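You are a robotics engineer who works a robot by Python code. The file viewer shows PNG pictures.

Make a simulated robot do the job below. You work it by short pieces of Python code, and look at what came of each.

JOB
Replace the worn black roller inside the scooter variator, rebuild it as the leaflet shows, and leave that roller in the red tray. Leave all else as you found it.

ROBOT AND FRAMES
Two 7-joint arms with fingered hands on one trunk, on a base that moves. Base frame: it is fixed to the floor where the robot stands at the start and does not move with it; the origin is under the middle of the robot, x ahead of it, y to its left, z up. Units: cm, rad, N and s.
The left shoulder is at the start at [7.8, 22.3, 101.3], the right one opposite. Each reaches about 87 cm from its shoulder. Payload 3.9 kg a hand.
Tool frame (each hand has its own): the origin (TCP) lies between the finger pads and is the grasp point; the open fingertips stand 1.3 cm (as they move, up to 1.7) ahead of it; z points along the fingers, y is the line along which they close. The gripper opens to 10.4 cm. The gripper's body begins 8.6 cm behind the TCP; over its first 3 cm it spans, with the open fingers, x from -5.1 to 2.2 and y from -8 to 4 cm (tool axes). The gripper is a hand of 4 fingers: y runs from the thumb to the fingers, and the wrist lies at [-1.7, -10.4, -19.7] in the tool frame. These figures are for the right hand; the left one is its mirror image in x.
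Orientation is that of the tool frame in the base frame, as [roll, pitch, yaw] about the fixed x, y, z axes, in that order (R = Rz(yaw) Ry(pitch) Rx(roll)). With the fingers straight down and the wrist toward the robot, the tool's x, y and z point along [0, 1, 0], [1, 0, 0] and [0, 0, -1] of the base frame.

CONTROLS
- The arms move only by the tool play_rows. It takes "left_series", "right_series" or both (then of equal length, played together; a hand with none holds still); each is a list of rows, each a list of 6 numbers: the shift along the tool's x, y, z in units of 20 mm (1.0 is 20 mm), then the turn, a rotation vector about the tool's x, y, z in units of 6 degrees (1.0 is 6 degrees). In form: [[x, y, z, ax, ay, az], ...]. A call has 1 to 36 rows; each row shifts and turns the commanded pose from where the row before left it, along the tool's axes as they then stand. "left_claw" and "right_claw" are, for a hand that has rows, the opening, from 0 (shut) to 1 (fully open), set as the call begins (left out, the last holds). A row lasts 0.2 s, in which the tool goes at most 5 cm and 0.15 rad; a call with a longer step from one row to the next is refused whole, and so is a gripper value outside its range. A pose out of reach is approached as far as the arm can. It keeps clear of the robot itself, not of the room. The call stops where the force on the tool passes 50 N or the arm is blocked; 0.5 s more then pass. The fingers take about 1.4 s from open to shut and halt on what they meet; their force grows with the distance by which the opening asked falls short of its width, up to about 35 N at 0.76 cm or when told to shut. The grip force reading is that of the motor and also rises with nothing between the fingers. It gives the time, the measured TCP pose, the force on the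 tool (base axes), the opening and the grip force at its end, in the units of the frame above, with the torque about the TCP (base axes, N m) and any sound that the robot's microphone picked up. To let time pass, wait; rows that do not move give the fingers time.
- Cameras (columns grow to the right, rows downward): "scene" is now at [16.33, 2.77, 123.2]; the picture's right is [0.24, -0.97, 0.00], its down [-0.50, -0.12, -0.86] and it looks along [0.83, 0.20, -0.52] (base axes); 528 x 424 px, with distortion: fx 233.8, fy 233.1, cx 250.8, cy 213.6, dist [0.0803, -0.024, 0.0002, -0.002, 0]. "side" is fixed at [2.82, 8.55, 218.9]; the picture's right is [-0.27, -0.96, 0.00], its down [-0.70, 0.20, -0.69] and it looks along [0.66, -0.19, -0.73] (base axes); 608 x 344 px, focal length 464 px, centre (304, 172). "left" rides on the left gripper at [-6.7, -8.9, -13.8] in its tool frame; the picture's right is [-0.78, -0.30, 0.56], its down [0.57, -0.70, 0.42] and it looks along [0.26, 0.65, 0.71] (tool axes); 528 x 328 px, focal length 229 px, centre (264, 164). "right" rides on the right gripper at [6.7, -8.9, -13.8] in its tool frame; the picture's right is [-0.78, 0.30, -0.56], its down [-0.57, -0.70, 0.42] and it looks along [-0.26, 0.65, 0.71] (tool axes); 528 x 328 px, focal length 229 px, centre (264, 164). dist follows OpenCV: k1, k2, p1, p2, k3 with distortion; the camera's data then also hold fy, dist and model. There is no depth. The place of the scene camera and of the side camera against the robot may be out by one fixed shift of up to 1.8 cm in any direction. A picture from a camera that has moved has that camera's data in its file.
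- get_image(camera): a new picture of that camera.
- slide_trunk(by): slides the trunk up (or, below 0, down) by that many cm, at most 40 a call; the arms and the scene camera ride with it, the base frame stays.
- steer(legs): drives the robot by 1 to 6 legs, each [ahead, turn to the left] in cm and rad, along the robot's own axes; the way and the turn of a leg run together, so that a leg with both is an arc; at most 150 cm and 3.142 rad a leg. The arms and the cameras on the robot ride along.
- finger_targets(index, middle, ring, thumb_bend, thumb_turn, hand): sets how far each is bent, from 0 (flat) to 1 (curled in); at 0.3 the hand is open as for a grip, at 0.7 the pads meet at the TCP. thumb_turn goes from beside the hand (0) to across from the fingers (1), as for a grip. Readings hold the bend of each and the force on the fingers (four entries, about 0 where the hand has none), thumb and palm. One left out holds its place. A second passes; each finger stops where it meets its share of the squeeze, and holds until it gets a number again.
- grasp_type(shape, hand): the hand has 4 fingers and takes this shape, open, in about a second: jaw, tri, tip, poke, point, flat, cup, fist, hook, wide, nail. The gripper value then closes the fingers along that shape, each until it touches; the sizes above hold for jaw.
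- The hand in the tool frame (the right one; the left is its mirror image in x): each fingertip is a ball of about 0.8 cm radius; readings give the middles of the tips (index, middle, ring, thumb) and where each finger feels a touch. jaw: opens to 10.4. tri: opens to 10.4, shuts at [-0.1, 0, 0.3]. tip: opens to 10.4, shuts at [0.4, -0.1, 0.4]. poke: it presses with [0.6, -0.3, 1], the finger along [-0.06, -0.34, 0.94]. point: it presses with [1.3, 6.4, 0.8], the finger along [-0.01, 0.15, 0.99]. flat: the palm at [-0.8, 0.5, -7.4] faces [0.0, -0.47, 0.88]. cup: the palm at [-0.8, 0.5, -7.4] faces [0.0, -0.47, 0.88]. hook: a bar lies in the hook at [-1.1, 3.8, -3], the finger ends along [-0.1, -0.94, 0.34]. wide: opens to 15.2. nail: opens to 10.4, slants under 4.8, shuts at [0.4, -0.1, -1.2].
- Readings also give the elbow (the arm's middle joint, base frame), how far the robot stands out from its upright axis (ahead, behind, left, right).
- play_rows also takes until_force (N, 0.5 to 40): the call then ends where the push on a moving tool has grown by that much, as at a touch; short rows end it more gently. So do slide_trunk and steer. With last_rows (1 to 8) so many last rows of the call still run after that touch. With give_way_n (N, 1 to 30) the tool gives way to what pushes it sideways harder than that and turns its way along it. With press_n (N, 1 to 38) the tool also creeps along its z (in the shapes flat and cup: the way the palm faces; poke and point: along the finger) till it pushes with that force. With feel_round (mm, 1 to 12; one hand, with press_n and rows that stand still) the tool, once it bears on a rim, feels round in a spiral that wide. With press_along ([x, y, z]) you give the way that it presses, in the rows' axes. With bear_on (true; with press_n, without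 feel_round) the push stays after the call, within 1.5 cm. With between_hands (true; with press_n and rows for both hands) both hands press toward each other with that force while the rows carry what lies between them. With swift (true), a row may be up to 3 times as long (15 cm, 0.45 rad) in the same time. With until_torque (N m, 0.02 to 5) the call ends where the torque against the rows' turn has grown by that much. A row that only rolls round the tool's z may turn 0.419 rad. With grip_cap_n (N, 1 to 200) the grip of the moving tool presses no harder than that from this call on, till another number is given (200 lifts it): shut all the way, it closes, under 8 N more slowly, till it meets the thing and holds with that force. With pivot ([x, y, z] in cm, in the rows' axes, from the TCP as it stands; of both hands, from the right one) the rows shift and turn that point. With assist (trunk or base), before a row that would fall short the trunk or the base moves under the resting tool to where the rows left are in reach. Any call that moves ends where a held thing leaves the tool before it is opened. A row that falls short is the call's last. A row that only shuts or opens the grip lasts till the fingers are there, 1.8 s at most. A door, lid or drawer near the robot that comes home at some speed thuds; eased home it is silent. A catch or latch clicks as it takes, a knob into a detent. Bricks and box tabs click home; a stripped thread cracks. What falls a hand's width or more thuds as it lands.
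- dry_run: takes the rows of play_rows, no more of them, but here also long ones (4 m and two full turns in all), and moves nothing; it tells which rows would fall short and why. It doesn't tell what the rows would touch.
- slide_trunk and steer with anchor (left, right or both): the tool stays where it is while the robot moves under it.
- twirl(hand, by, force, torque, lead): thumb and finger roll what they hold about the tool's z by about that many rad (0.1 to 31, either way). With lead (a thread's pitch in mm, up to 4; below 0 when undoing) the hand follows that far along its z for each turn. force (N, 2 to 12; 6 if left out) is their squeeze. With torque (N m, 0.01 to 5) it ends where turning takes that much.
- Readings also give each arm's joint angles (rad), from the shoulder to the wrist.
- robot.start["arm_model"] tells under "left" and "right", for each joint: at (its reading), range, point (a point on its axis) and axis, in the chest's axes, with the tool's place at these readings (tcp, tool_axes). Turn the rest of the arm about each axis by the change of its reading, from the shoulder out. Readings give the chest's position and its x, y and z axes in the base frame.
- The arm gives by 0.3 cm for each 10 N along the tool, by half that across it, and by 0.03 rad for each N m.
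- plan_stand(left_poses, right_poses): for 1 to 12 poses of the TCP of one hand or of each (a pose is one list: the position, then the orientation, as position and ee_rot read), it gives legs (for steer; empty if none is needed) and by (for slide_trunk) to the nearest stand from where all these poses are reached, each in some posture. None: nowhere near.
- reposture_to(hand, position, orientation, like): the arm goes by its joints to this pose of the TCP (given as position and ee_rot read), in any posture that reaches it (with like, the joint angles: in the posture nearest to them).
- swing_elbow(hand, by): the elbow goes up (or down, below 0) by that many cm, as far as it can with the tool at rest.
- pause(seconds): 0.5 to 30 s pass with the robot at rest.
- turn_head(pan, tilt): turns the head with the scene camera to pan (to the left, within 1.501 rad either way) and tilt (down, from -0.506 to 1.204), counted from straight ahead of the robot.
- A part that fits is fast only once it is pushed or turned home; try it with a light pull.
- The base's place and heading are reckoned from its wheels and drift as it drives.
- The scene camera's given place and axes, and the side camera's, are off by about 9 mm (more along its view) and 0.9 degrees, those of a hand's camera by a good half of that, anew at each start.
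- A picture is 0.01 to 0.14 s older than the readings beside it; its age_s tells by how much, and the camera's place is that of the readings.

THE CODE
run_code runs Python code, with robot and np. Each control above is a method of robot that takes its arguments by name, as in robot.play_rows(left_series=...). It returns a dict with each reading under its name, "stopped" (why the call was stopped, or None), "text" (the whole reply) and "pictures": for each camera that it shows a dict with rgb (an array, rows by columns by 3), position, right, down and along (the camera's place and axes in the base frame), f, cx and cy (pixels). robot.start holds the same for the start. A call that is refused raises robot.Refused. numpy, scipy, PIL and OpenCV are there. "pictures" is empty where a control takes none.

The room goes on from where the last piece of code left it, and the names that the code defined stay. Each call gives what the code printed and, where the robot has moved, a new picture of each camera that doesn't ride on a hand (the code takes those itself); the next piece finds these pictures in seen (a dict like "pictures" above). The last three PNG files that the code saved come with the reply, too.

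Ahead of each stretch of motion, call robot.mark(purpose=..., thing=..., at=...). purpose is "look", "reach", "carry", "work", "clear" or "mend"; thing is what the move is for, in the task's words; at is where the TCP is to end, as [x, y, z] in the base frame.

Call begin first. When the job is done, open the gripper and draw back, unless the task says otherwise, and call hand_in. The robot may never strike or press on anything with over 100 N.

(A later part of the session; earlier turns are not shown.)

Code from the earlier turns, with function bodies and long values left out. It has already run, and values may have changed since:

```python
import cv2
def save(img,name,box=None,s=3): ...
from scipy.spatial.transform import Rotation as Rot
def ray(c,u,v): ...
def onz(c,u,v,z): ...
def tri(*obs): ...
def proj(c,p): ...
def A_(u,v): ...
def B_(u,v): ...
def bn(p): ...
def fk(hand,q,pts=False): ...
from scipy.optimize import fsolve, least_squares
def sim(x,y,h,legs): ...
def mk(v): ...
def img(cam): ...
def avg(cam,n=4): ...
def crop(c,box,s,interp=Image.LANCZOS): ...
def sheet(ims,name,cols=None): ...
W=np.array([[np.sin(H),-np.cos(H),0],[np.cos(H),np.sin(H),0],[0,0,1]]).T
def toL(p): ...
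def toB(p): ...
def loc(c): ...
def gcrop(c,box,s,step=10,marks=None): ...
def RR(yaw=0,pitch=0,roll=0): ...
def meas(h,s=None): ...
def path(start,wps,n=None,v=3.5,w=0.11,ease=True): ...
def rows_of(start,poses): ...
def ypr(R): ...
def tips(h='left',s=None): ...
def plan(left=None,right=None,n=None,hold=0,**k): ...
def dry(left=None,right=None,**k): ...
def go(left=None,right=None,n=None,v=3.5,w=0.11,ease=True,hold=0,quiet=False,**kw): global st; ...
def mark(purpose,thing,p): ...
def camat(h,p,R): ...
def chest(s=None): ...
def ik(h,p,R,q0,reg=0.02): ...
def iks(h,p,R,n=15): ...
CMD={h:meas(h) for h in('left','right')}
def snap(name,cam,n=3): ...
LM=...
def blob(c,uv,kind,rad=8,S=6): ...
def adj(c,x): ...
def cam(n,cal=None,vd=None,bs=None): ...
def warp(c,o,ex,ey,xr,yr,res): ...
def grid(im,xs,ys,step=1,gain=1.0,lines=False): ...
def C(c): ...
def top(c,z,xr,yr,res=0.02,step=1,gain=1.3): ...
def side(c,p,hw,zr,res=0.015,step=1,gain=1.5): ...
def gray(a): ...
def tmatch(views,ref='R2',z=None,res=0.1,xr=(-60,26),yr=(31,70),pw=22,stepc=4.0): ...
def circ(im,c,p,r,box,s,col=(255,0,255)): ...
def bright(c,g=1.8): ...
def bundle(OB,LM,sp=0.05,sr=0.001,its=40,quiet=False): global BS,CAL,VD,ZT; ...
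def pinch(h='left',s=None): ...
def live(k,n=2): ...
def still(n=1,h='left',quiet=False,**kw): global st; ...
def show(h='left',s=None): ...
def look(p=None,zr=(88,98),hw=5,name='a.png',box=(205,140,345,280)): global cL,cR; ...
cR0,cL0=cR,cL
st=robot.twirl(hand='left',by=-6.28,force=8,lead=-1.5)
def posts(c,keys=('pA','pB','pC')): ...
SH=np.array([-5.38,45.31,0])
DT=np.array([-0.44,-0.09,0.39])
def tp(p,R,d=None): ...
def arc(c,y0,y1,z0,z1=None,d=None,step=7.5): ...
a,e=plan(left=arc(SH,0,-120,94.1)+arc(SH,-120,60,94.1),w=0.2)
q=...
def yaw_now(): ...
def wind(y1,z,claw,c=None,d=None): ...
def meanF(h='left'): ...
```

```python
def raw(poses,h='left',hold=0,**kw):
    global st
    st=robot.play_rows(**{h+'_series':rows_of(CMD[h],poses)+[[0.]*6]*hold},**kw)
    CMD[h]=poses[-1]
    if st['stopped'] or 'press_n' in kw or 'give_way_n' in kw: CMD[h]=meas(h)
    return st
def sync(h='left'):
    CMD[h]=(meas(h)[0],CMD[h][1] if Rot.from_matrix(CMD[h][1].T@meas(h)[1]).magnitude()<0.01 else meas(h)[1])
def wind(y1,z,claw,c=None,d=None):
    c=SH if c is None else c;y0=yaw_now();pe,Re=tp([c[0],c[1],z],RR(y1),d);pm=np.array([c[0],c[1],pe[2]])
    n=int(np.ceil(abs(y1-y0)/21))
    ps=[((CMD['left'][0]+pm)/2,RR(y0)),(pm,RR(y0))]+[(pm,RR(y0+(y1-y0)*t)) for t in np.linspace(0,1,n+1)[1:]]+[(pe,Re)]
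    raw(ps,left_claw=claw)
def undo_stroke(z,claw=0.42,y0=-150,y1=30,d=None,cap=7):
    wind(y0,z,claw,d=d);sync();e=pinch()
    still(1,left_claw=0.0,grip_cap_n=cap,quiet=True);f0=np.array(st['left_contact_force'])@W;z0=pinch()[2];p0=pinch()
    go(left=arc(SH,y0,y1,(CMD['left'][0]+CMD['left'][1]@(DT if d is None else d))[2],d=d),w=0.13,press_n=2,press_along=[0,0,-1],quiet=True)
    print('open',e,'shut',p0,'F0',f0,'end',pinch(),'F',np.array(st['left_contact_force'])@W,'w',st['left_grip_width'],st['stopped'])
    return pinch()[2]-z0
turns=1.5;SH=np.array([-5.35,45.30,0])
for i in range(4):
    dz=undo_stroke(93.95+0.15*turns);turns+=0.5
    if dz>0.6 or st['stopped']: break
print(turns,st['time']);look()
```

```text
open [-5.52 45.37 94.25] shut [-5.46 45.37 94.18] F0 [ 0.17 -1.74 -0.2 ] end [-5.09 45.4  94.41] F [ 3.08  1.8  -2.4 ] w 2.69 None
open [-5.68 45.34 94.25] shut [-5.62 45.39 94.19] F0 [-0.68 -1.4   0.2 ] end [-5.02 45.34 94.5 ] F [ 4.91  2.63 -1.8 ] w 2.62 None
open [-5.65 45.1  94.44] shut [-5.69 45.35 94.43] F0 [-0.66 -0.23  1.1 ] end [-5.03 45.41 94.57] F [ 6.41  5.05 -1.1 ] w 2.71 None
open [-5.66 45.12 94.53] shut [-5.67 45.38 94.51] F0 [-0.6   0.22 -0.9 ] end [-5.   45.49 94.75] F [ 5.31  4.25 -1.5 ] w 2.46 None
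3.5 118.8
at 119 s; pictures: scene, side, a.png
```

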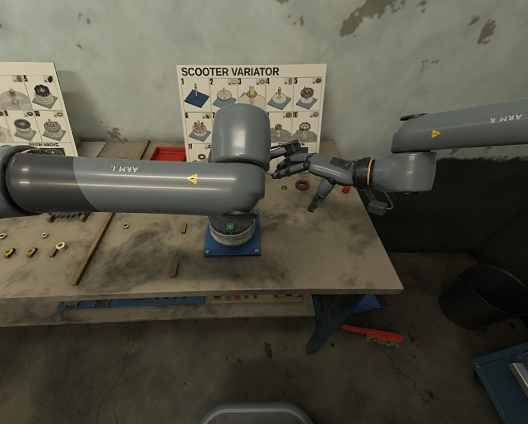

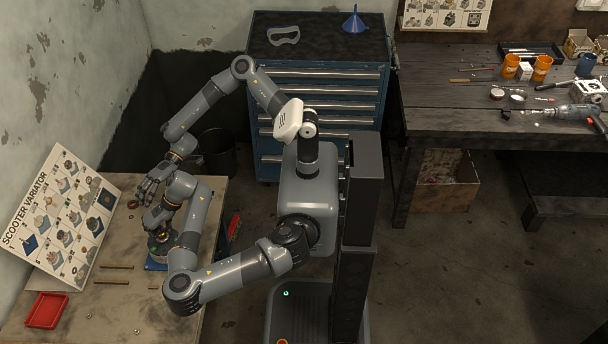

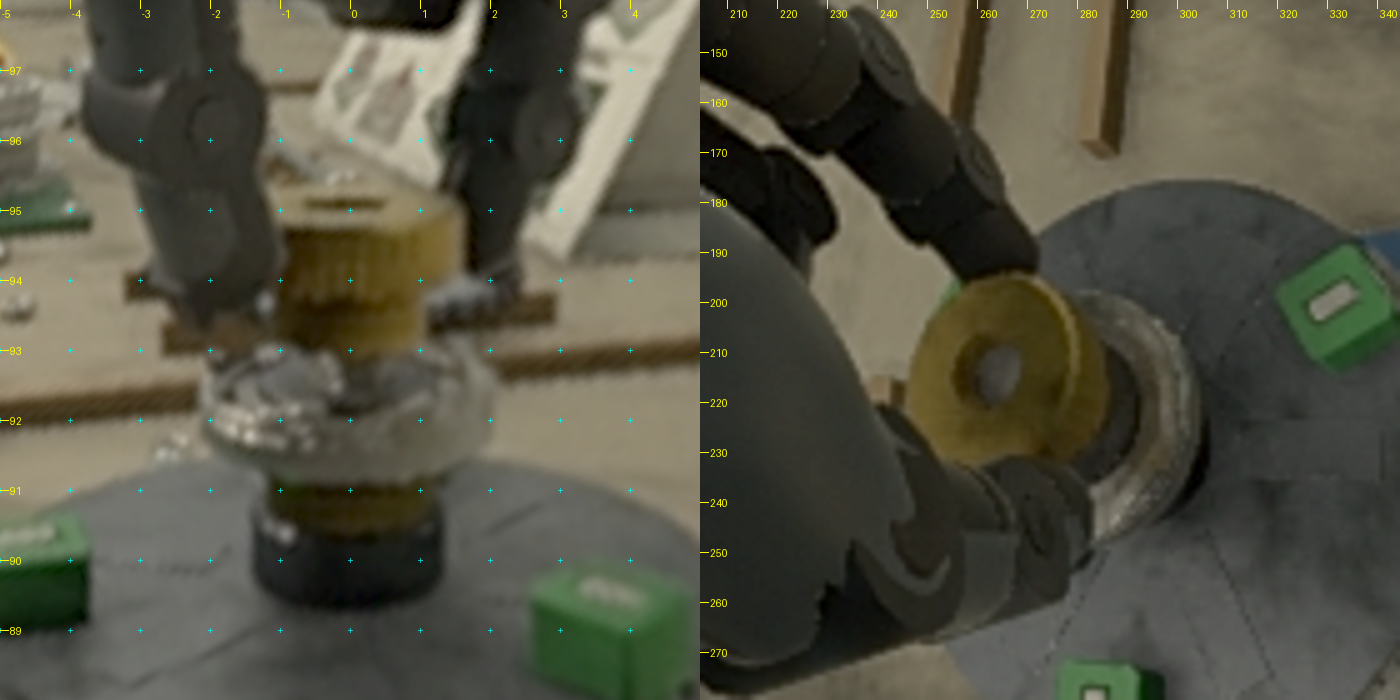

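```python
def undo_stroke(z,claw=0.42,y0=-150,y1=30,d=None,cap=7):
    wind(y0,z,claw,d=d);sync();e=pinch()
    t=tp([SH[0],SH[1],z],RR(y0),d)
    if np.linalg.norm((t[0]-CMD['left'][0])[:2])>0.08: raw([t],hold=1,left_claw=0.0,grip_cap_n=cap)
    else: still(1,left_claw=0.0,grip_cap_n=cap,quiet=True)
    f0=np.array(st['left_contact_force'])@W;z0=pinch()[2];p0=pinch()
    wp=arc(SH,y0,y1,(CMD['left'][0]+CMD['left'][1]@(DT if d is None else d))[2],d=d)
    go(left=wp,w=0.13,press_n=2,press_along=[0,0,-1],quiet=True)
    if not st['stopped']: CMD['left']=(np.r_[wp[-1][0][:2],meas('left')[0][2]],wp[-1][1])
    print('open',e,'shut',p0,'F0',f0,'end',pinch(),'F',np.array(st['left_contact_force'])@W,'w',st['left_grip_width'],st['stopped'])
    return pinch()[2]-z0
t=tp([SH[0],SH[1],0],RR(30));CMD['left']=(np.r_[t[0][:2],meas('left')[0][2]],t[1])
for i in range(4):
    dz=undo_stroke(93.95+0.175*turns);turns+=0.5
    if dz>0.6 or st['stopped']: break
print(turns,st['time']);look(zr=(89,99))
```

```text
open [-5.33 45.19 94.79] shut [-5.29 45.32 94.61] F0 [-0.57  0.44  0.8 ] end [-5.23 45.35 94.84] F [ 2.41 -0.87 -2.  ] w 3.04 None
open [-5.34 45.42 94.81] shut [-5.51 45.38 94.69] F0 [-0.01  0.95  0.6 ] end [-5.2  45.36 95.4 ] F [ 4.03  1.8  -1.2 ] w 2.48 None
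4.5 138.1
at 138 s; pictures: scene, side, a.png
```

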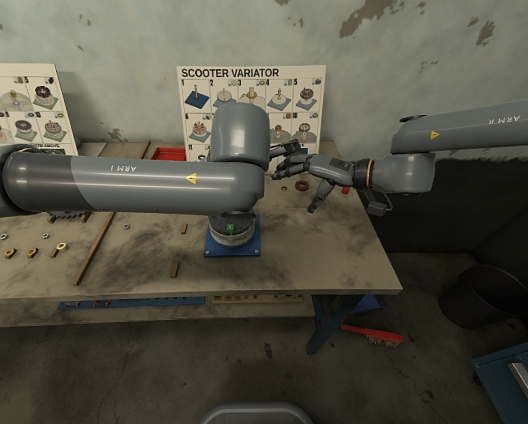

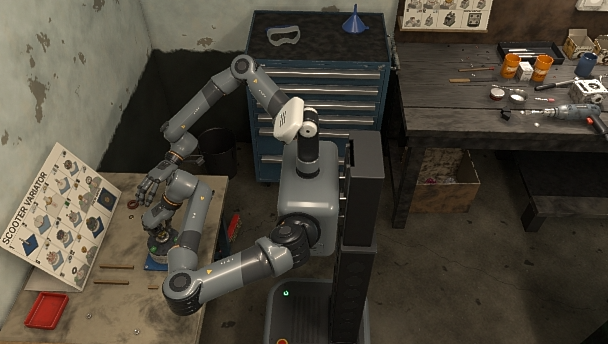

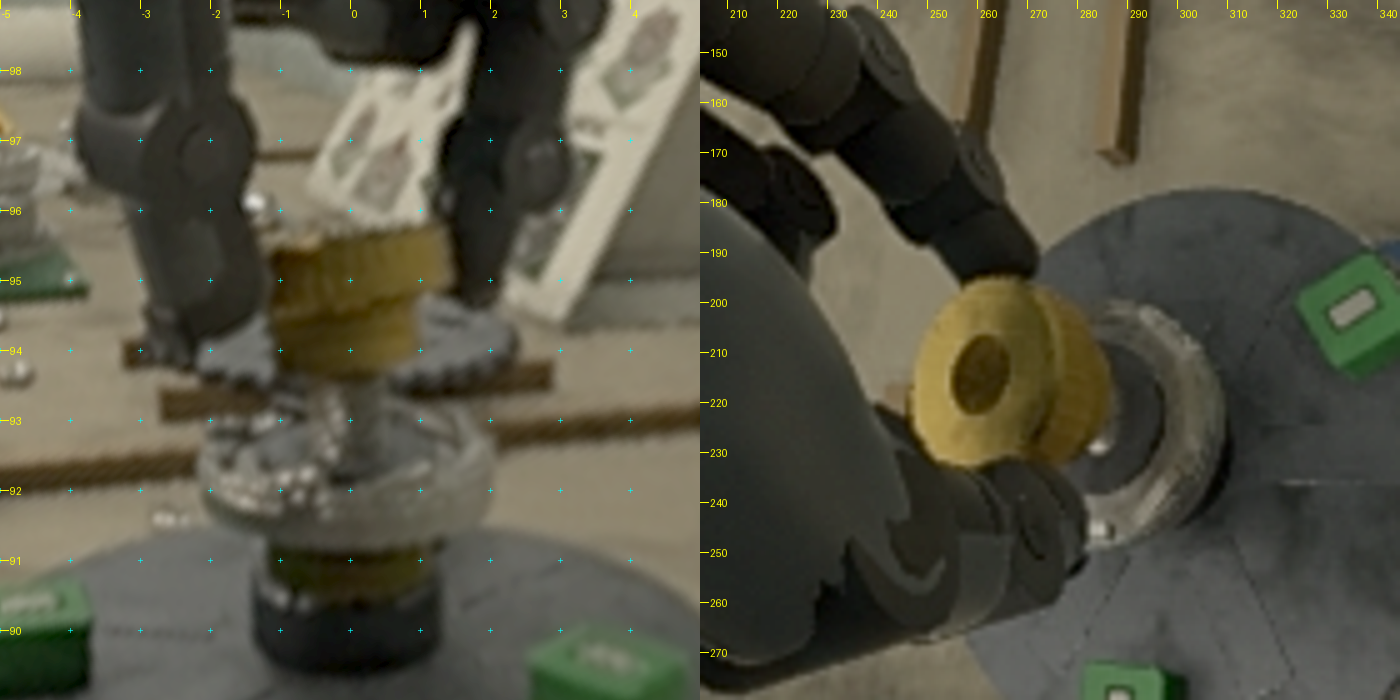

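```python
def nudge(dx=0,dy=0,dz=0,h='left',n=1,hold=2,**kw):
    p,R=CMD[h];return go(**{h:[(p+[dx,dy,dz],R)]},n=n,hold=hold,**kw)
mark('mend','top nut of the variator',[-5.4,45.4,95.8])
nudge(0.3,0.17,0);print(meanF());look(zr=(89,99))
```

```text
left t 138.7 p [-5.66 45.26 95.75] ypr [30.45  0.26  0.06] c-m [ 0.19  0.07 -0.01] F [ 1.11 -0.47 -0.5 ] M [0.02 0.04 0.  ] w 2.5 g 6.6 ff [5.8, 0.0, 0.1, 0.0, 6.3, 0.0] pinch [-5.25 45.29 95.41] stop None
[ 1.64 -0.17 -0.59]
at 139 s; pictures: scene, side, a.png
```

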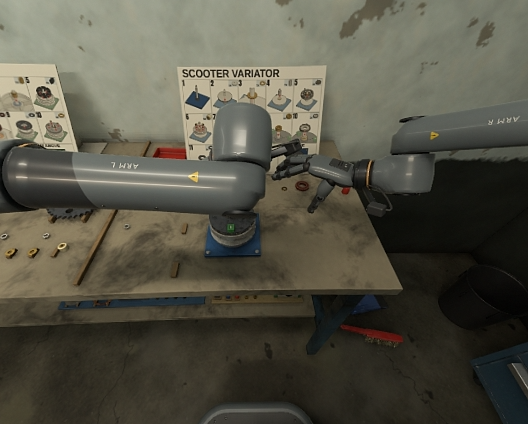

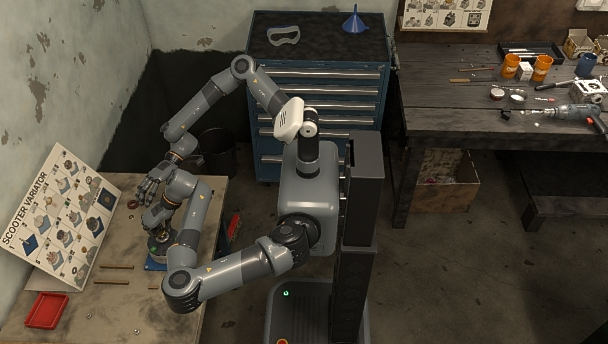

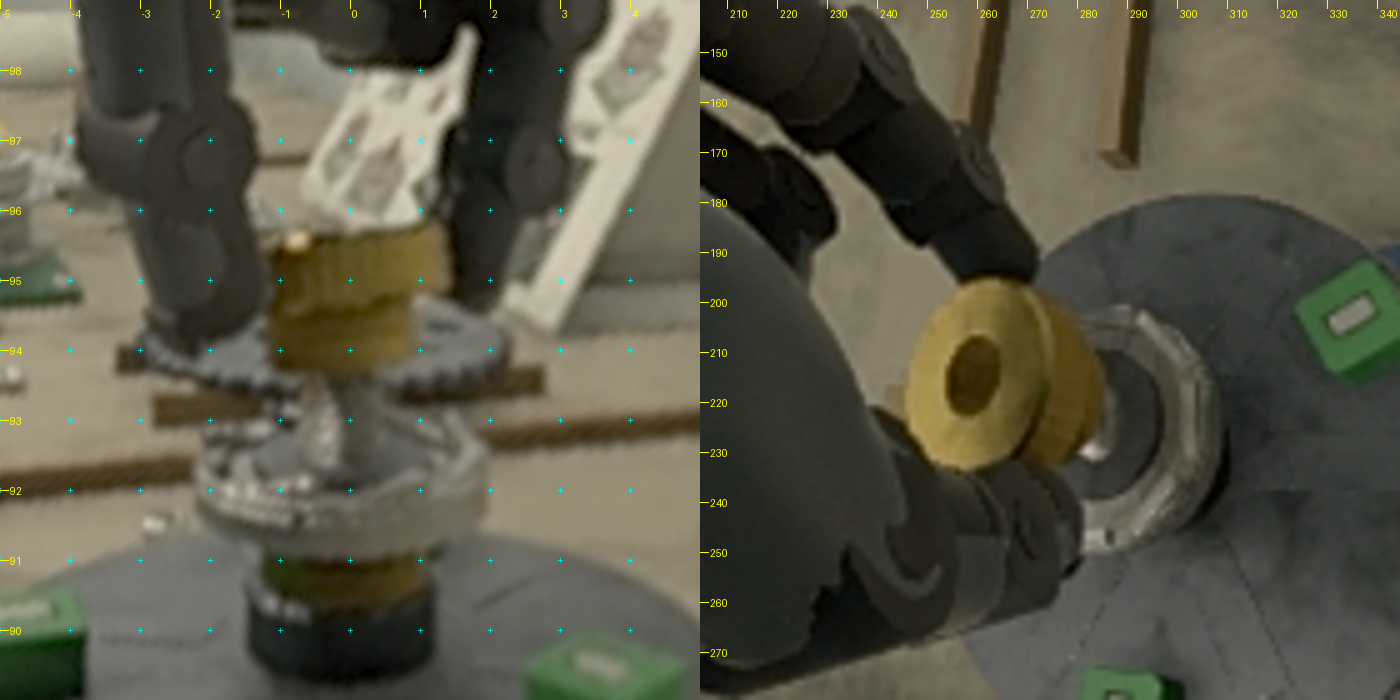

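```python
mark('carry','top nut of the variator',[-25.4,42,83.7])
p,R=CMD['left']
go(left=[(p+[0.25,0.05,0.2],R),(p+[0.3,0.05,1.0],R),(p+[0.3,0.05,2.2],R)],v=0.4,ease=False,until_force=6)
look(zr=(90,100))
```

```text
left t 140.2 p [-5.36 45.42 97.78] ypr [30.22  0.32  0.06] c-m [ 0.18 -0.04  0.16] F [-0.07  0.82 -1.2 ] M [-0.01  0.01 -0.03] w 2.53 g 6.4 ff [6.4, 0.0, 0.1, 0.1, 6.4, 0.1] pinch [-4.93 45.5  97.46] stop None
at 140 s; pictures: scene, side, a.png
```

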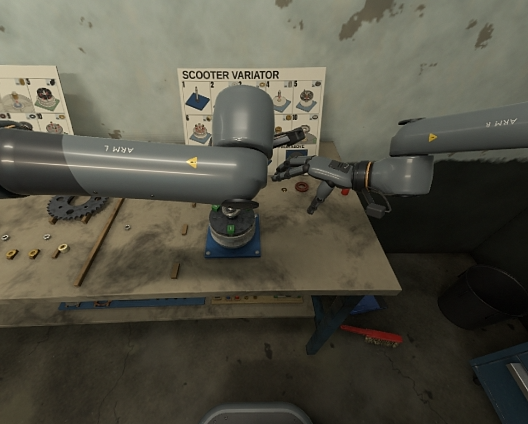

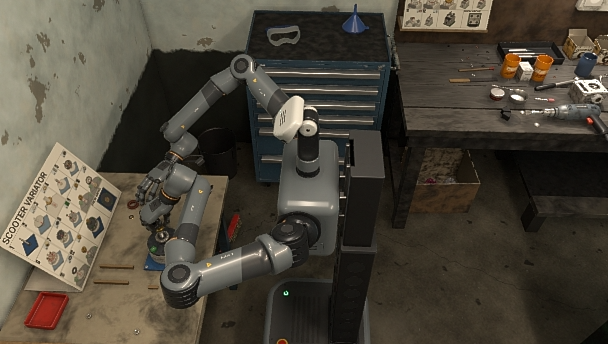

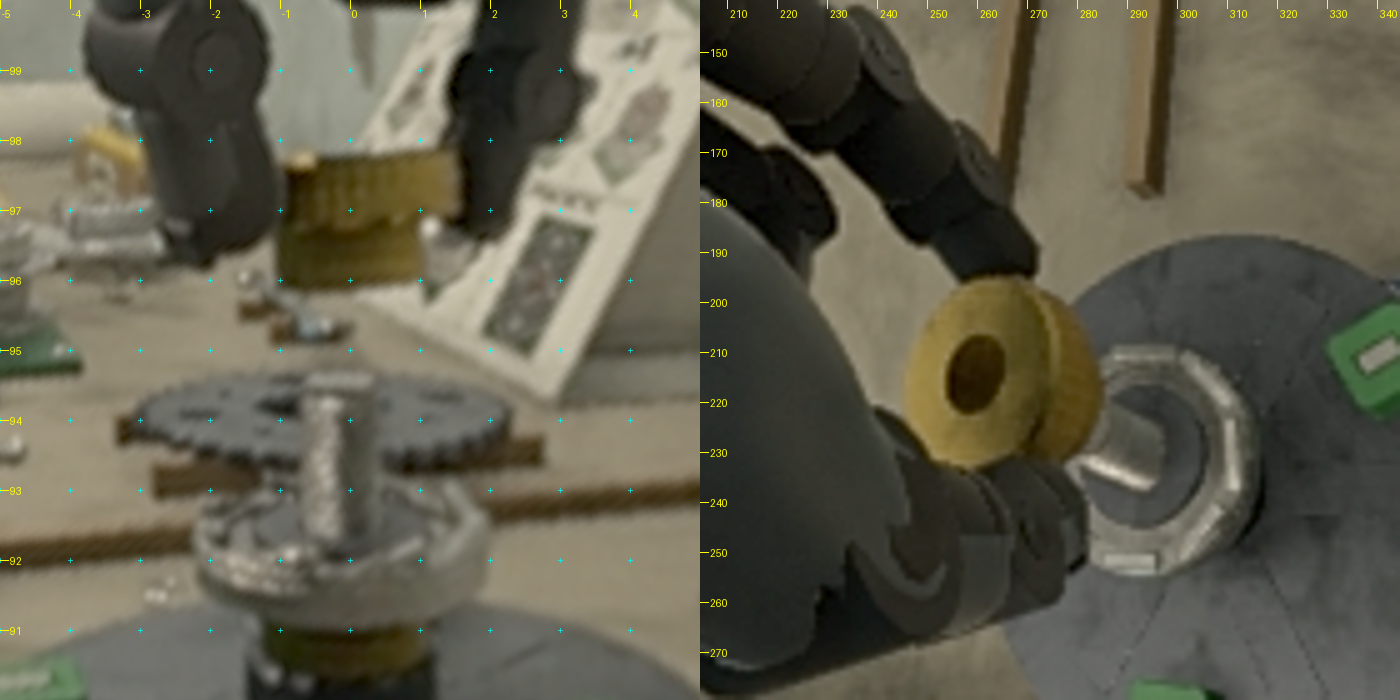

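```python
sync()
NUT1=np.array([-25,42.5])
go(left=[tp([-12,44.5,98],RR(20)),tp([-22,42.8,91],RR(3)),tp([*NUT1,86.5],RR(0)),tp([*NUT1,84.1],RR(0))],v=3)
go(left=[tp([*NUT1,82.9],RR(0))],v=0.15,ease=False,until_force=2.5)
cL=live('left');sheet([gcrop(bright(cL,1.3),(205,140,345,280),5)],'a.png')
```

```text
left t 142.7 p [-25.63  42.36  84.7 ] ypr [0.24 0.02 0.17] c-m [ 0.19  0.23 -0.21] F [-0.82 -0.07  0.3 ] M [-0.01 -0.    0.01] w 2.53 g 6.9 ff [6.2, 0.0, 0.0, 0.0, 6.1, 0.0] pinch [-25.22  42.21  84.38] stop None
left t 145.0 p [-25.39  42.4   83.73] ypr [0.36 0.02 0.17] c-m [0. 0. 0.] F [0.03 0.22 0.3 ] M [0.01 0.   0.02] w 2.59 g 6.5 ff [6.5, 0.0, 0.1, 0.0, 6.4, 0.1] pinch [-24.98  42.25  83.41] stop stopped in row 8 (left hand): the force on the tool changed by as much as was asked; the commanded pose now lies on the row's line, as far along as the tool got
    ["stopped in row 8 (left hand): the force on the tool changed by as much as was asked; the commanded pose now lies on the row's line, as far along as the tool got"]
at 145 s; pictures: scene, side, a.png
```

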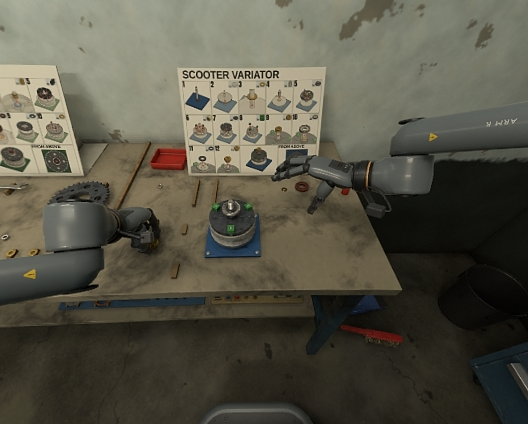

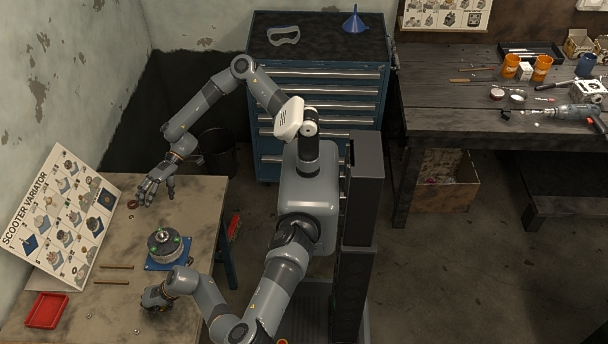

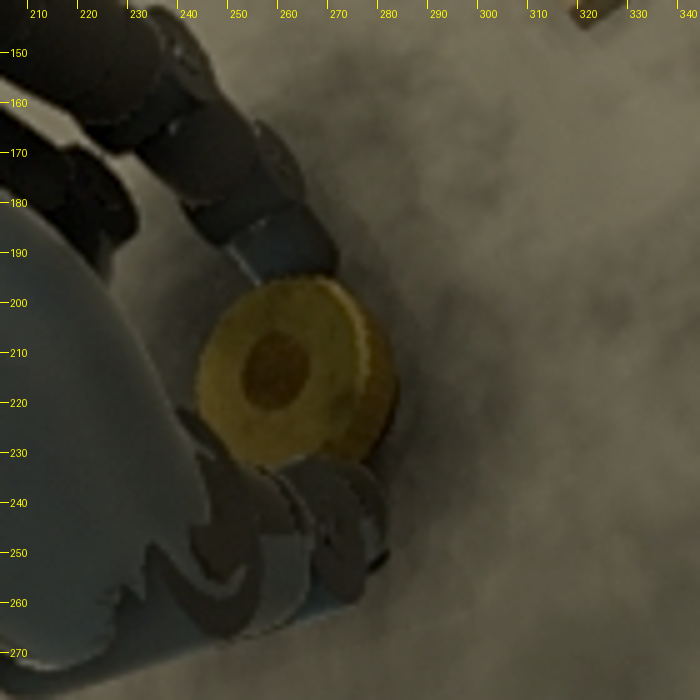

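```python
sync();NUT1P=pinch()
mark('clear','top nut of the variator',[-25.4,42.4,87])
p,R=CMD['left']
go(left=[(p,R)],n=1,left_claw=0.45,quiet=True)
go(left=[(p+[0,0,4],R)],v=2,quiet=True);snap('L7','left')
mark('reach','starter cup with its washer',[-5.9,45.4,97.5])
go(left=[tp([-21,43,95],RR(0)),tp([-12,44.6,98],RR(0)),tp([SH[0],SH[1],97.2],RR(0))],v=3.2,left_claw=0.55)
snap('L8','left');snap('R8','right')
REF={}
def register(c,ref,pts,win=21,sp=0.15,sr=0.004,verbose=False):
    g=lambda a:cv2.cvtColor(a['rgb'],cv2.COLOR_RGB2GRAY).astype(np.float32)
    A,B=g(ref),g(c);pts=np.array(pts);u0=proj(ref,pts);u1=proj(c,pts);P_,U_=[],[];h=win//2
    for p,a,b in zip(pts,u0,u1):
        if min(a.min(),b.min())<h+5 or max(a[0],b[0])>522-h or max(a[1],b[1])>322-h: continue
        t=cv2.getRectSubPix(A,(win,win),tuple(a));s=cv2.getRectSubPix(B,(win+10,win+10),tuple(b))
        m=cv2.matchTemplate(cv2.resize(s,None,fx=4,fy=4,interpolation=cv2.INTER_CUBIC),cv2.resize(t,None,fx=4,fy=4,interpolation=cv2.INTER_CUBIC),cv2.TM_CCOEFF_NORMED)
        if m.max()<0.9: continue
        i,j=np.unravel_index(m.argmax(),m.shape);P_.append(p);U_.append(b+np.array([j-20,i-20])/4)
    return resect(c,P_,U_,sp,sr,verbose)
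def resect(c,P_,U_,sp=0.15,sr=0.004,verbose=False):
    if len(P_)<2: print('no registration');return c
    P_,U_=np.array(P_),np.array(U_)
    s=least_squares(lambda x:np.r_[((proj(adj(c,x),P_)-U_)/0.25).ravel(),x[:3]/sp,x[3:]/sr],np.zeros(6),loss='soft_l1',x_scale=[1,1,1,.02,.02,.02])
    d=adj(c,s.x)
    if verbose: print('reg n',len(P_),'shift',d['position']-c['position'],'rot',np.degrees(s.x[3:]),'res',np.abs(proj(d,P_)-U_).max().round(2))
    return d
r4=cam('R4')
RP=[LM[k] for k in('FR','BR','FL')]+[onz(r4,u,v,z) for u,v,z in[(39,222,82.2),(196,225,82.2),(64,134,82.6),(14,100,82.4),(53,110,82.4),(247,180,82.7),(237,163,82.7),(37,55,82.5),(68,36,82.3),(101,67,83),(209,136,82),(241,158,81.9),(200,104,81.9),(176,70,90),(250,140,84)]]
def liveR(n=3,verbose=False): return register(live('right',n),r4,RP,verbose=verbose)
cR=liveR(verbose=True);cL=cam('L8')
sheet([side(cR,SH,3,(89,95.5),0.0095,0.5),top(cL,92.3,(-8.5,-2.2),(42.2,48.5),0.009,0.5)],'a.png')
sheet([top('L7',83.75,(-28,-22),(39.5,45.5),0.012),top('L7',82.4,(-21,-15),(44.5,50.5),0.012),top('L8',82.4,(-21,-15),(32,38),0.012),side(cR,(-18.3,35),3,(80,85),0.012)],'b.png',2)
```

```text
left t 149.8 p [-6.03 45.34 97.61] ypr [ 0.07 -0.03  0.23] c-m [ 0.24  0.05 -0.02] F [ 0.22  0.6  -0.3 ] M [-0.02  0.02 -0.01] w 5.53 g 0.1 ff [0.0, 0.0, 0.1, 0.0, 0.0, 0.0] pinch [-5.46 45.22 97.24] stop None
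reg n 17 shift [0.06 0.14 0.05] rot [-0.01  0.11 -0.03] res 0.23
at 150 s; pictures: scene, side, a.png, b.png
```

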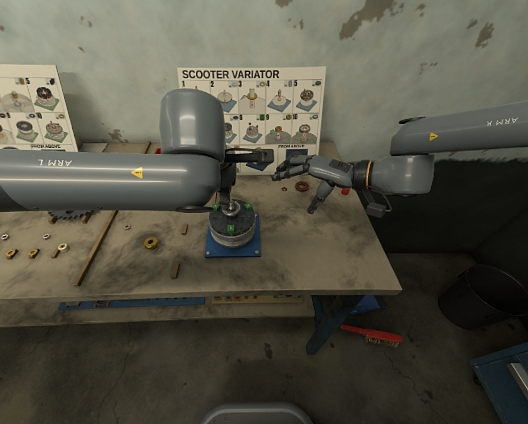

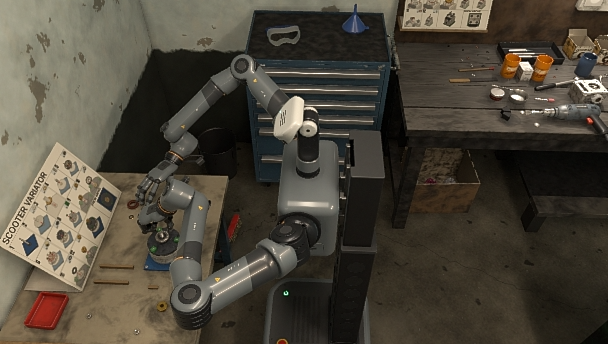

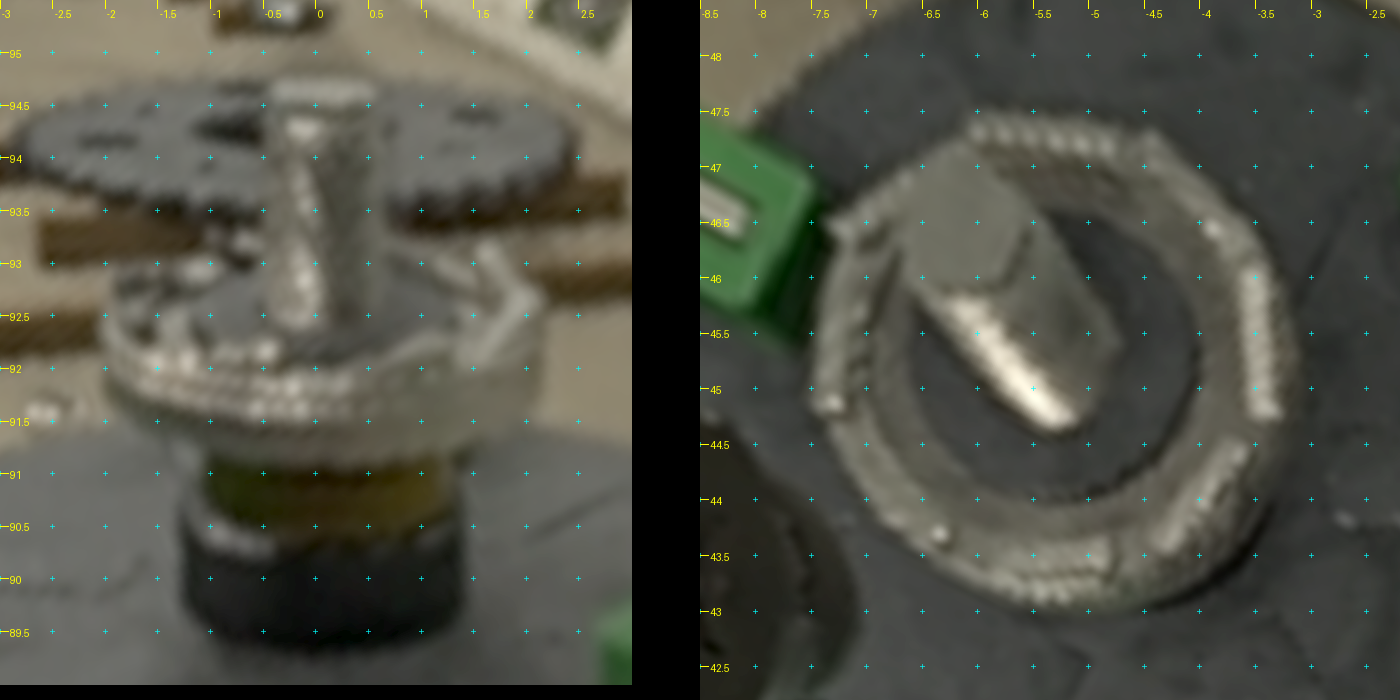

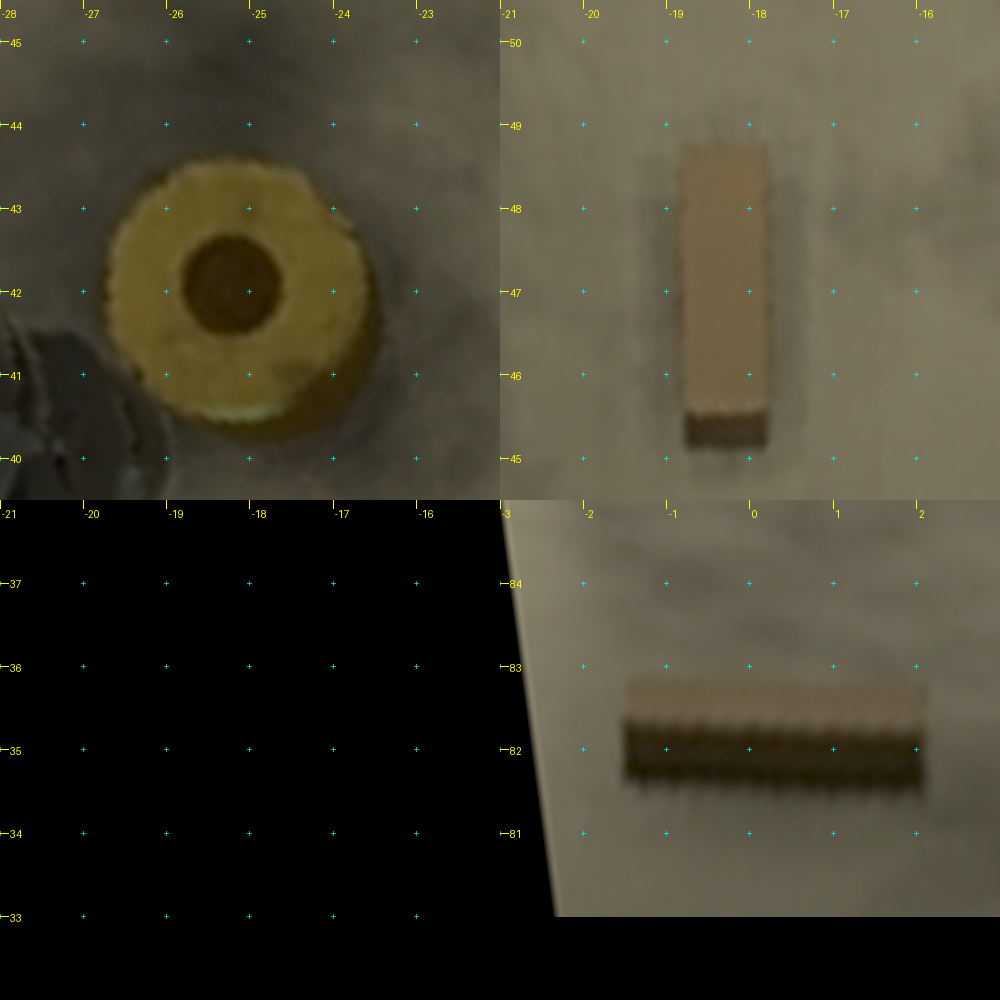

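```python
mark('reach','starter cup with its washer',[-5.4,45.3,92.6])
st=robot.grasp_type(shape='tri',hand='left');print(st['left_fingertips'])
sync()
go(left=[tp([SH[0],SH[1],94.5],RR(-20),np.array([0,0.05,0.4]))],n=5,hold=1,left_claw=0.5);print(st['left_fingertips'])
def center3(r,h='left',s=None):
    t=np.array((s or st)[h+'_fingertips'])[[0,1,3]];a,b,c=t[:,:2]
    A=2*np.array([b-a,c-a]);x=np.linalg.solve(A,[b@b-a@a,c@c-a@a]);return np.r_[x,t[:,2].mean()],np.linalg.norm(a-x)-0.8
print(center3(0))
B2=np.array([-18.3,35.3])
for y in(-20,-45,-90):
    a,e=plan(left=[tp([SH[0],SH[1],98],RR(-20)),tp([-15,38,95],RR(y)),tp([*B2,83],RR(y))]);print(y,robot.dry_run(**a)['text'].split('\n')[0],ik('left',*tp([*B2,83],RR(y)),np.array(st['left_joint angles'])))
cR=liveR();cL=live('left')
sheet([side(cR,SH,5,(88,98),1/70),gcrop(bright(cL,1.4),(205,140,345,280),5)],'a.png')
```

```text
[[-1.15, 5.95, 0.32], [1.1, 5.37, 0.52], [2.91, -0.68, -5.4], [-0.03, -5.94, 0.1]]
left t 152.4 p [-5.19 45.44 94.95] ypr [-19.81  -0.03   0.17] c-m [-0.18 -0.19 -0.05] F [ 0.41  0.67 -0.7 ] M [ 0.01 -0.02  0.  ] w 5.18 g 0.0 ff [0.1, 0.1, 0.0, 0.0, 0.1, 0.0] pinch [-4.74 45.26 94.59] stop None
[[-1.02, 3.4, 0.38], [1.09, 3.34, 0.47], [2.91, -0.68, -5.4], [0.05, -3.44, 0.33]]
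(array([-0.06,  0.05,  0.39]), np.float64(2.688280534812484))
-20 every row is in reach (array([ 1.71,  1.65, -2.43,  2.51,  0.17, -0.62,  1.58]), np.float64(0.009137979470641816), np.float64(1.2434497875801753e-14), array([-48.15,  10.76, 122.58]))
-45 every row is in reach (array([-0.07,  1.15, -0.3 ,  2.47,  0.95, -1.04,  0.13]), np.float64(0.0017337460633417565), np.float64(0.045770948007584966), array([-48.17,   1.4 , 100.5 ]))
-90 every row is in reach (array([ 0.34,  1.31, -0.5 ,  2.23,  1.74, -1.11, -0.82]), np.float64(0.0006334655952425621), np.float64(0.28167474609319676), array([-49.03,   8.79, 106.12]))
at 152 s; pictures: scene, side, a.png
```

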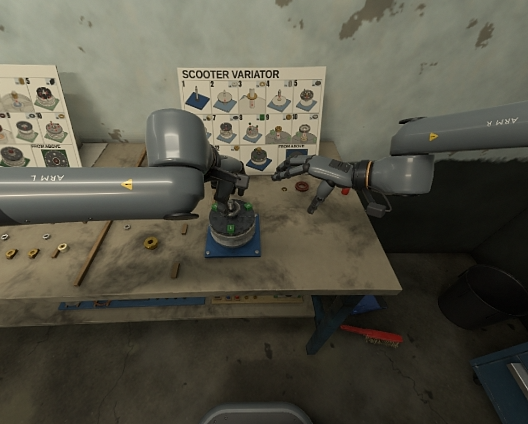

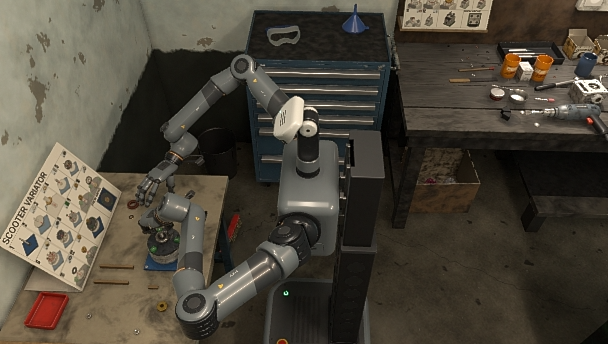

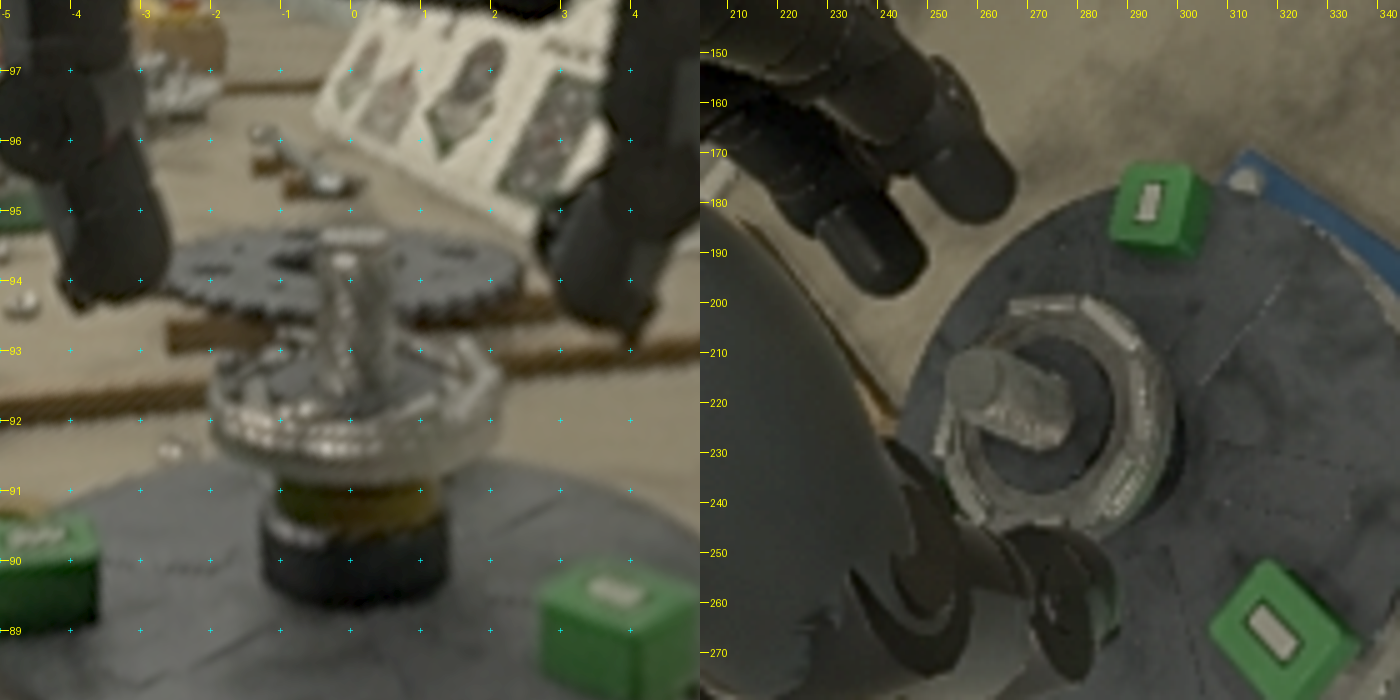

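```python
D3=np.array([-0.02,0.07,0.40])
def c3(h='left'):
    p,R=meas(h);x,r_=center3(0,h);return p+R@x,r_
sync()
go(left=[tp([SH[0],SH[1]+0.03,92.13],RR(-20),D3)],v=0.9,hold=1,until_force=4);print(c3())
if not st['stopped']:
    still(1,left_claw=0.0,grip_cap_n=5);print(c3(),st['left_fingertips'])
def look(p=None,zr=(88,98),hw=5,name='a.png',box=(205,140,345,280)):
    global cR,cL
    cR=liveR();cL=live('left');p=SH if p is None else p
    sheet([side(cR,p,hw,zr,(zr[1]-zr[0])/700),gcrop(bright(cL,1.4),box,700/(box[2]-box[0]))],name)
look()
```

```text
left t 153.8 p [-5.32 45.27 92.36] ypr [-19.81  -0.09   0.06] c-m [-0.08  0.    0.17] F [ 0.85  0.92 -0.1 ] M [-0.    0.01  0.01] w 5.18 g 0.1 ff [0.0, 0.0, 0.1, 0.0, 0.0, 0.0] pinch [-4.87 45.07 92.01] stop None
(array([-5.41, 45.36, 91.98]), np.float64(2.7295907539025057))
left t 155.3 p [-5.31 45.25 92.45] ypr [-19.81  -0.03   0.06] c-m [-0.08  0.02  0.08] F [1.28 1.81 0.9 ] M [0.02 0.01 0.01] w 3.56 g 4.8 ff [3.4, 2.8, 0.0, 0.0, 4.4, 0.1] pinch [-4.98 45.04 92.06] stop None
(array([-5.39, 45.27, 92.07]), np.float64(1.8046842800541818)) [[-0.81, 2.44, 0.37], [1.06, 2.41, 0.36], [2.92, -0.71, -5.89], [0.04, -2.61, 0.4]]
at 156 s; pictures: scene, side, a.png
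```

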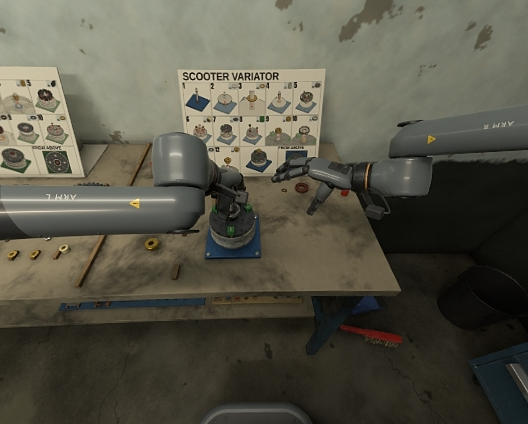

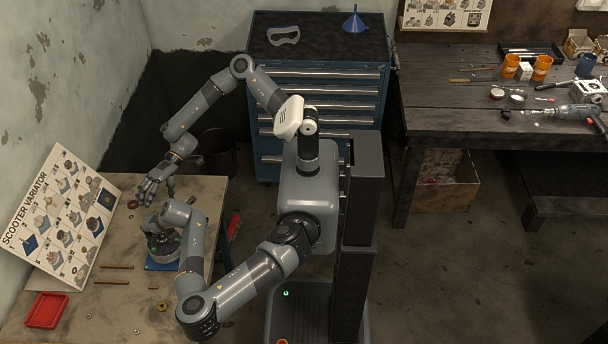

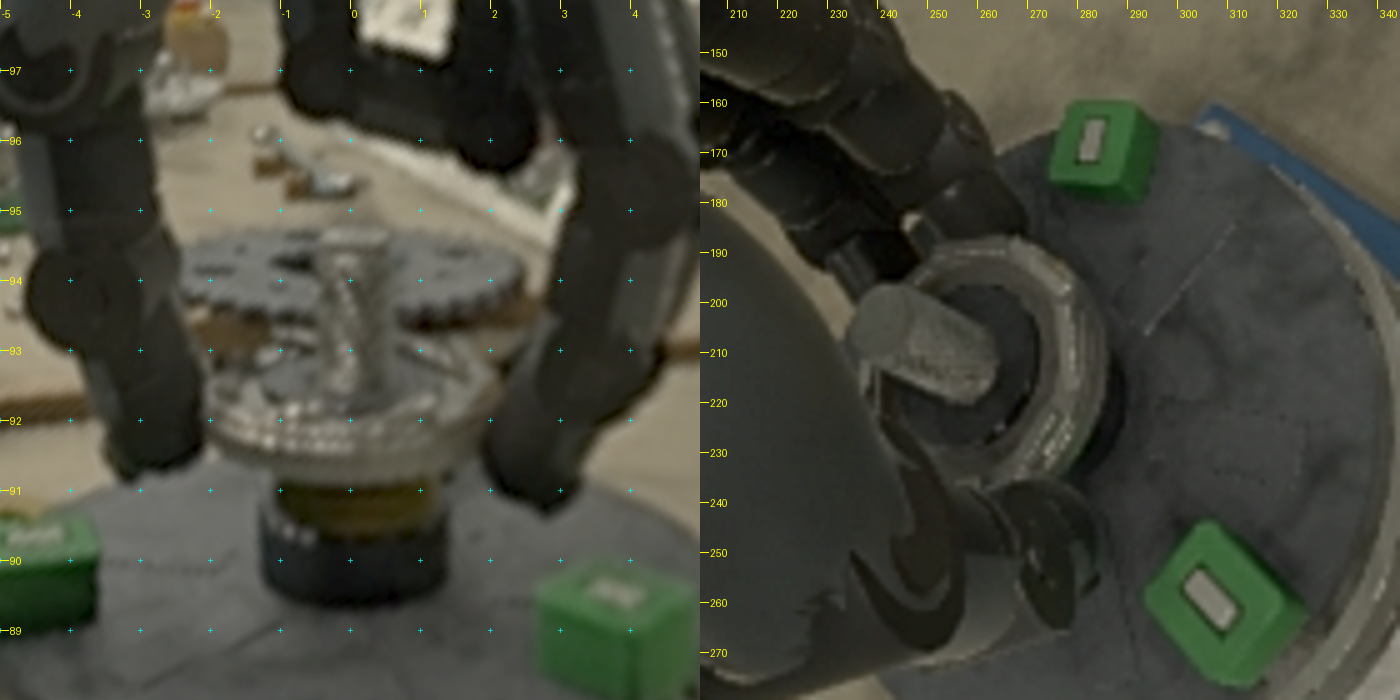

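```python
mark('carry','starter cup with its washer',[-18.3,35.3,83.3])
CUP0=dict(p=meas('left'),cL=cL,cR=cR)
p,R=CMD['left']
go(left=[(p+[0.06,0.08,0.4],R),(p+[0.06,0.08,3.6],R)],v=0.45,until_force=5);print(c3())
look(zr=(90,100));CUP1=dict(p=meas('left'),cL=cL,cR=cR)
```

```text
left t 158.0 p [-5.24 45.39 96.  ] ypr [-19.81  -0.03   0.06] c-m [-0.09 -0.04  0.13] F [ 0.32  0.   -0.3 ] M [-0.01 -0.01  0.01] w 3.53 g 5.4 ff [3.0, 2.4, 0.0, 0.1, 5.1, 0.1] pinch [-4.84 45.22 95.56] stop None
(array([-5.13, 45.38, 95.59]), np.float64(1.84876846910995))
at 158 s; pictures: scene, side, a.png
```

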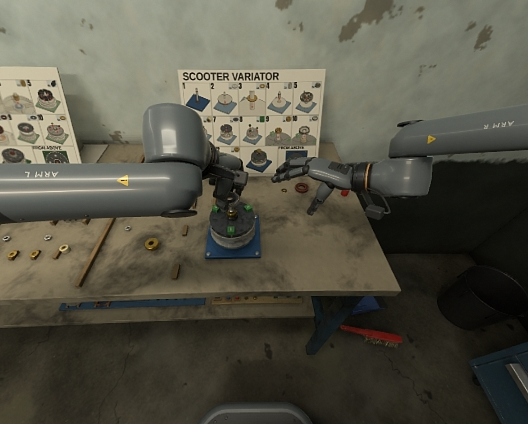

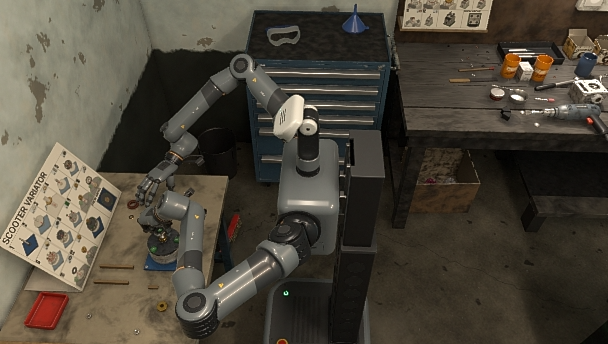

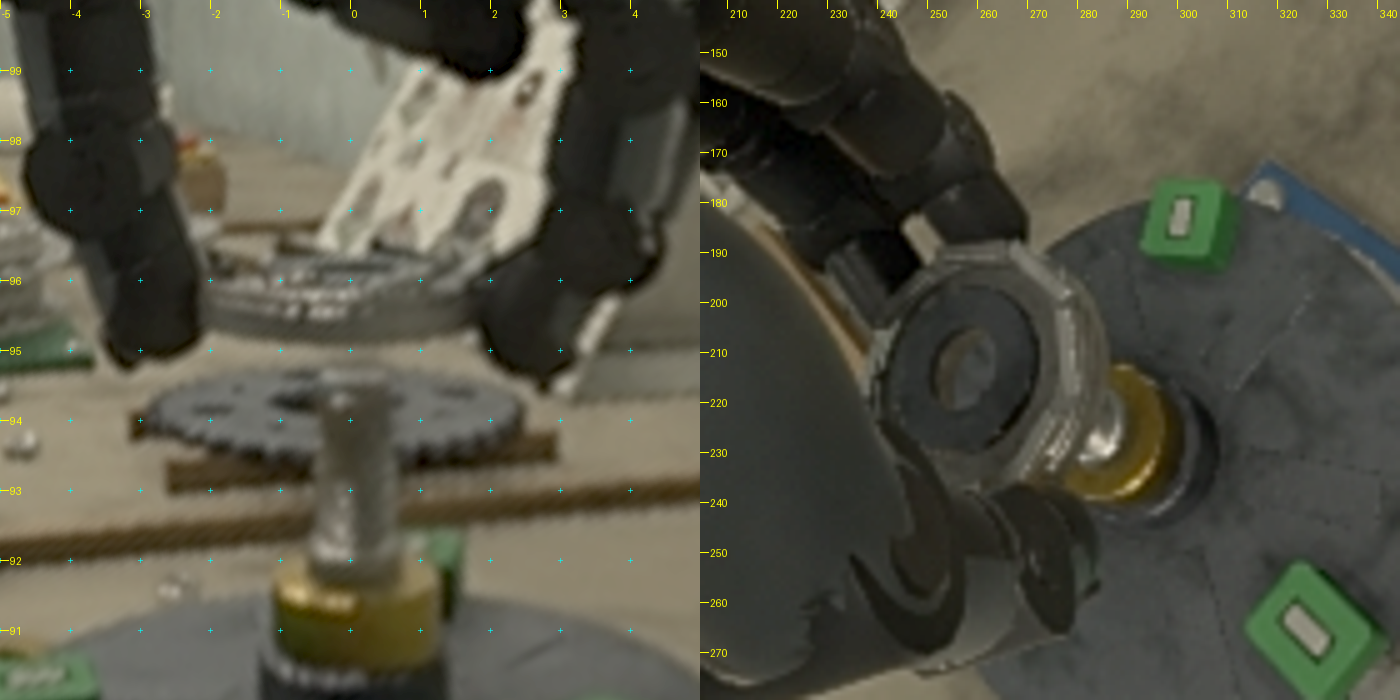

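```python
go(left=[tp([-8,43.5,96.3],RR(-25),D3),tp([-15.5,37.5,94],RR(-40),D3),tp([*B2,89],RR(-45),D3),tp([*B2,85.3],RR(-45),D3)],v=2.2,hold=1);print(c3())
cL=live('left');cR=liveR(verbose=True)
sheet([top('L2',82.55,(-21,-15),(32,38),0.012),top('S2',82.55,(-21,-15),(32,38),0.012),top(cL,82.55,(-21,-15),(32,38),0.012),top(cL,85.75,(-21,-15),(32,38),0.012),side(cR,B2,3,(81,87),0.012),top(cR,82.55,(-21,-15),(32,38),0.012)],'a.png',3)
```

```text
left t 161.4 p [-18.24  35.18  85.67] ypr [-44.91  -0.03   0.06] c-m [-0.13  0.08  0.03] F [ 0.13 -1.01 -0.4 ] M [-0.01 -0.03  0.02] w 3.5 g 4.8 ff [2.6, 2.5, 0.1, 0.1, 4.9, 0.1] pinch [-17.95  34.86  85.23] stop None
(array([-18.1 ,  35.08,  85.24]), np.float64(1.8424085323843997))
reg n 11 shift [0.09 0.16 0.08] rot [-0.03  0.07  0.03] res 0.21
at 161 s; pictures: scene, side, a.png
```

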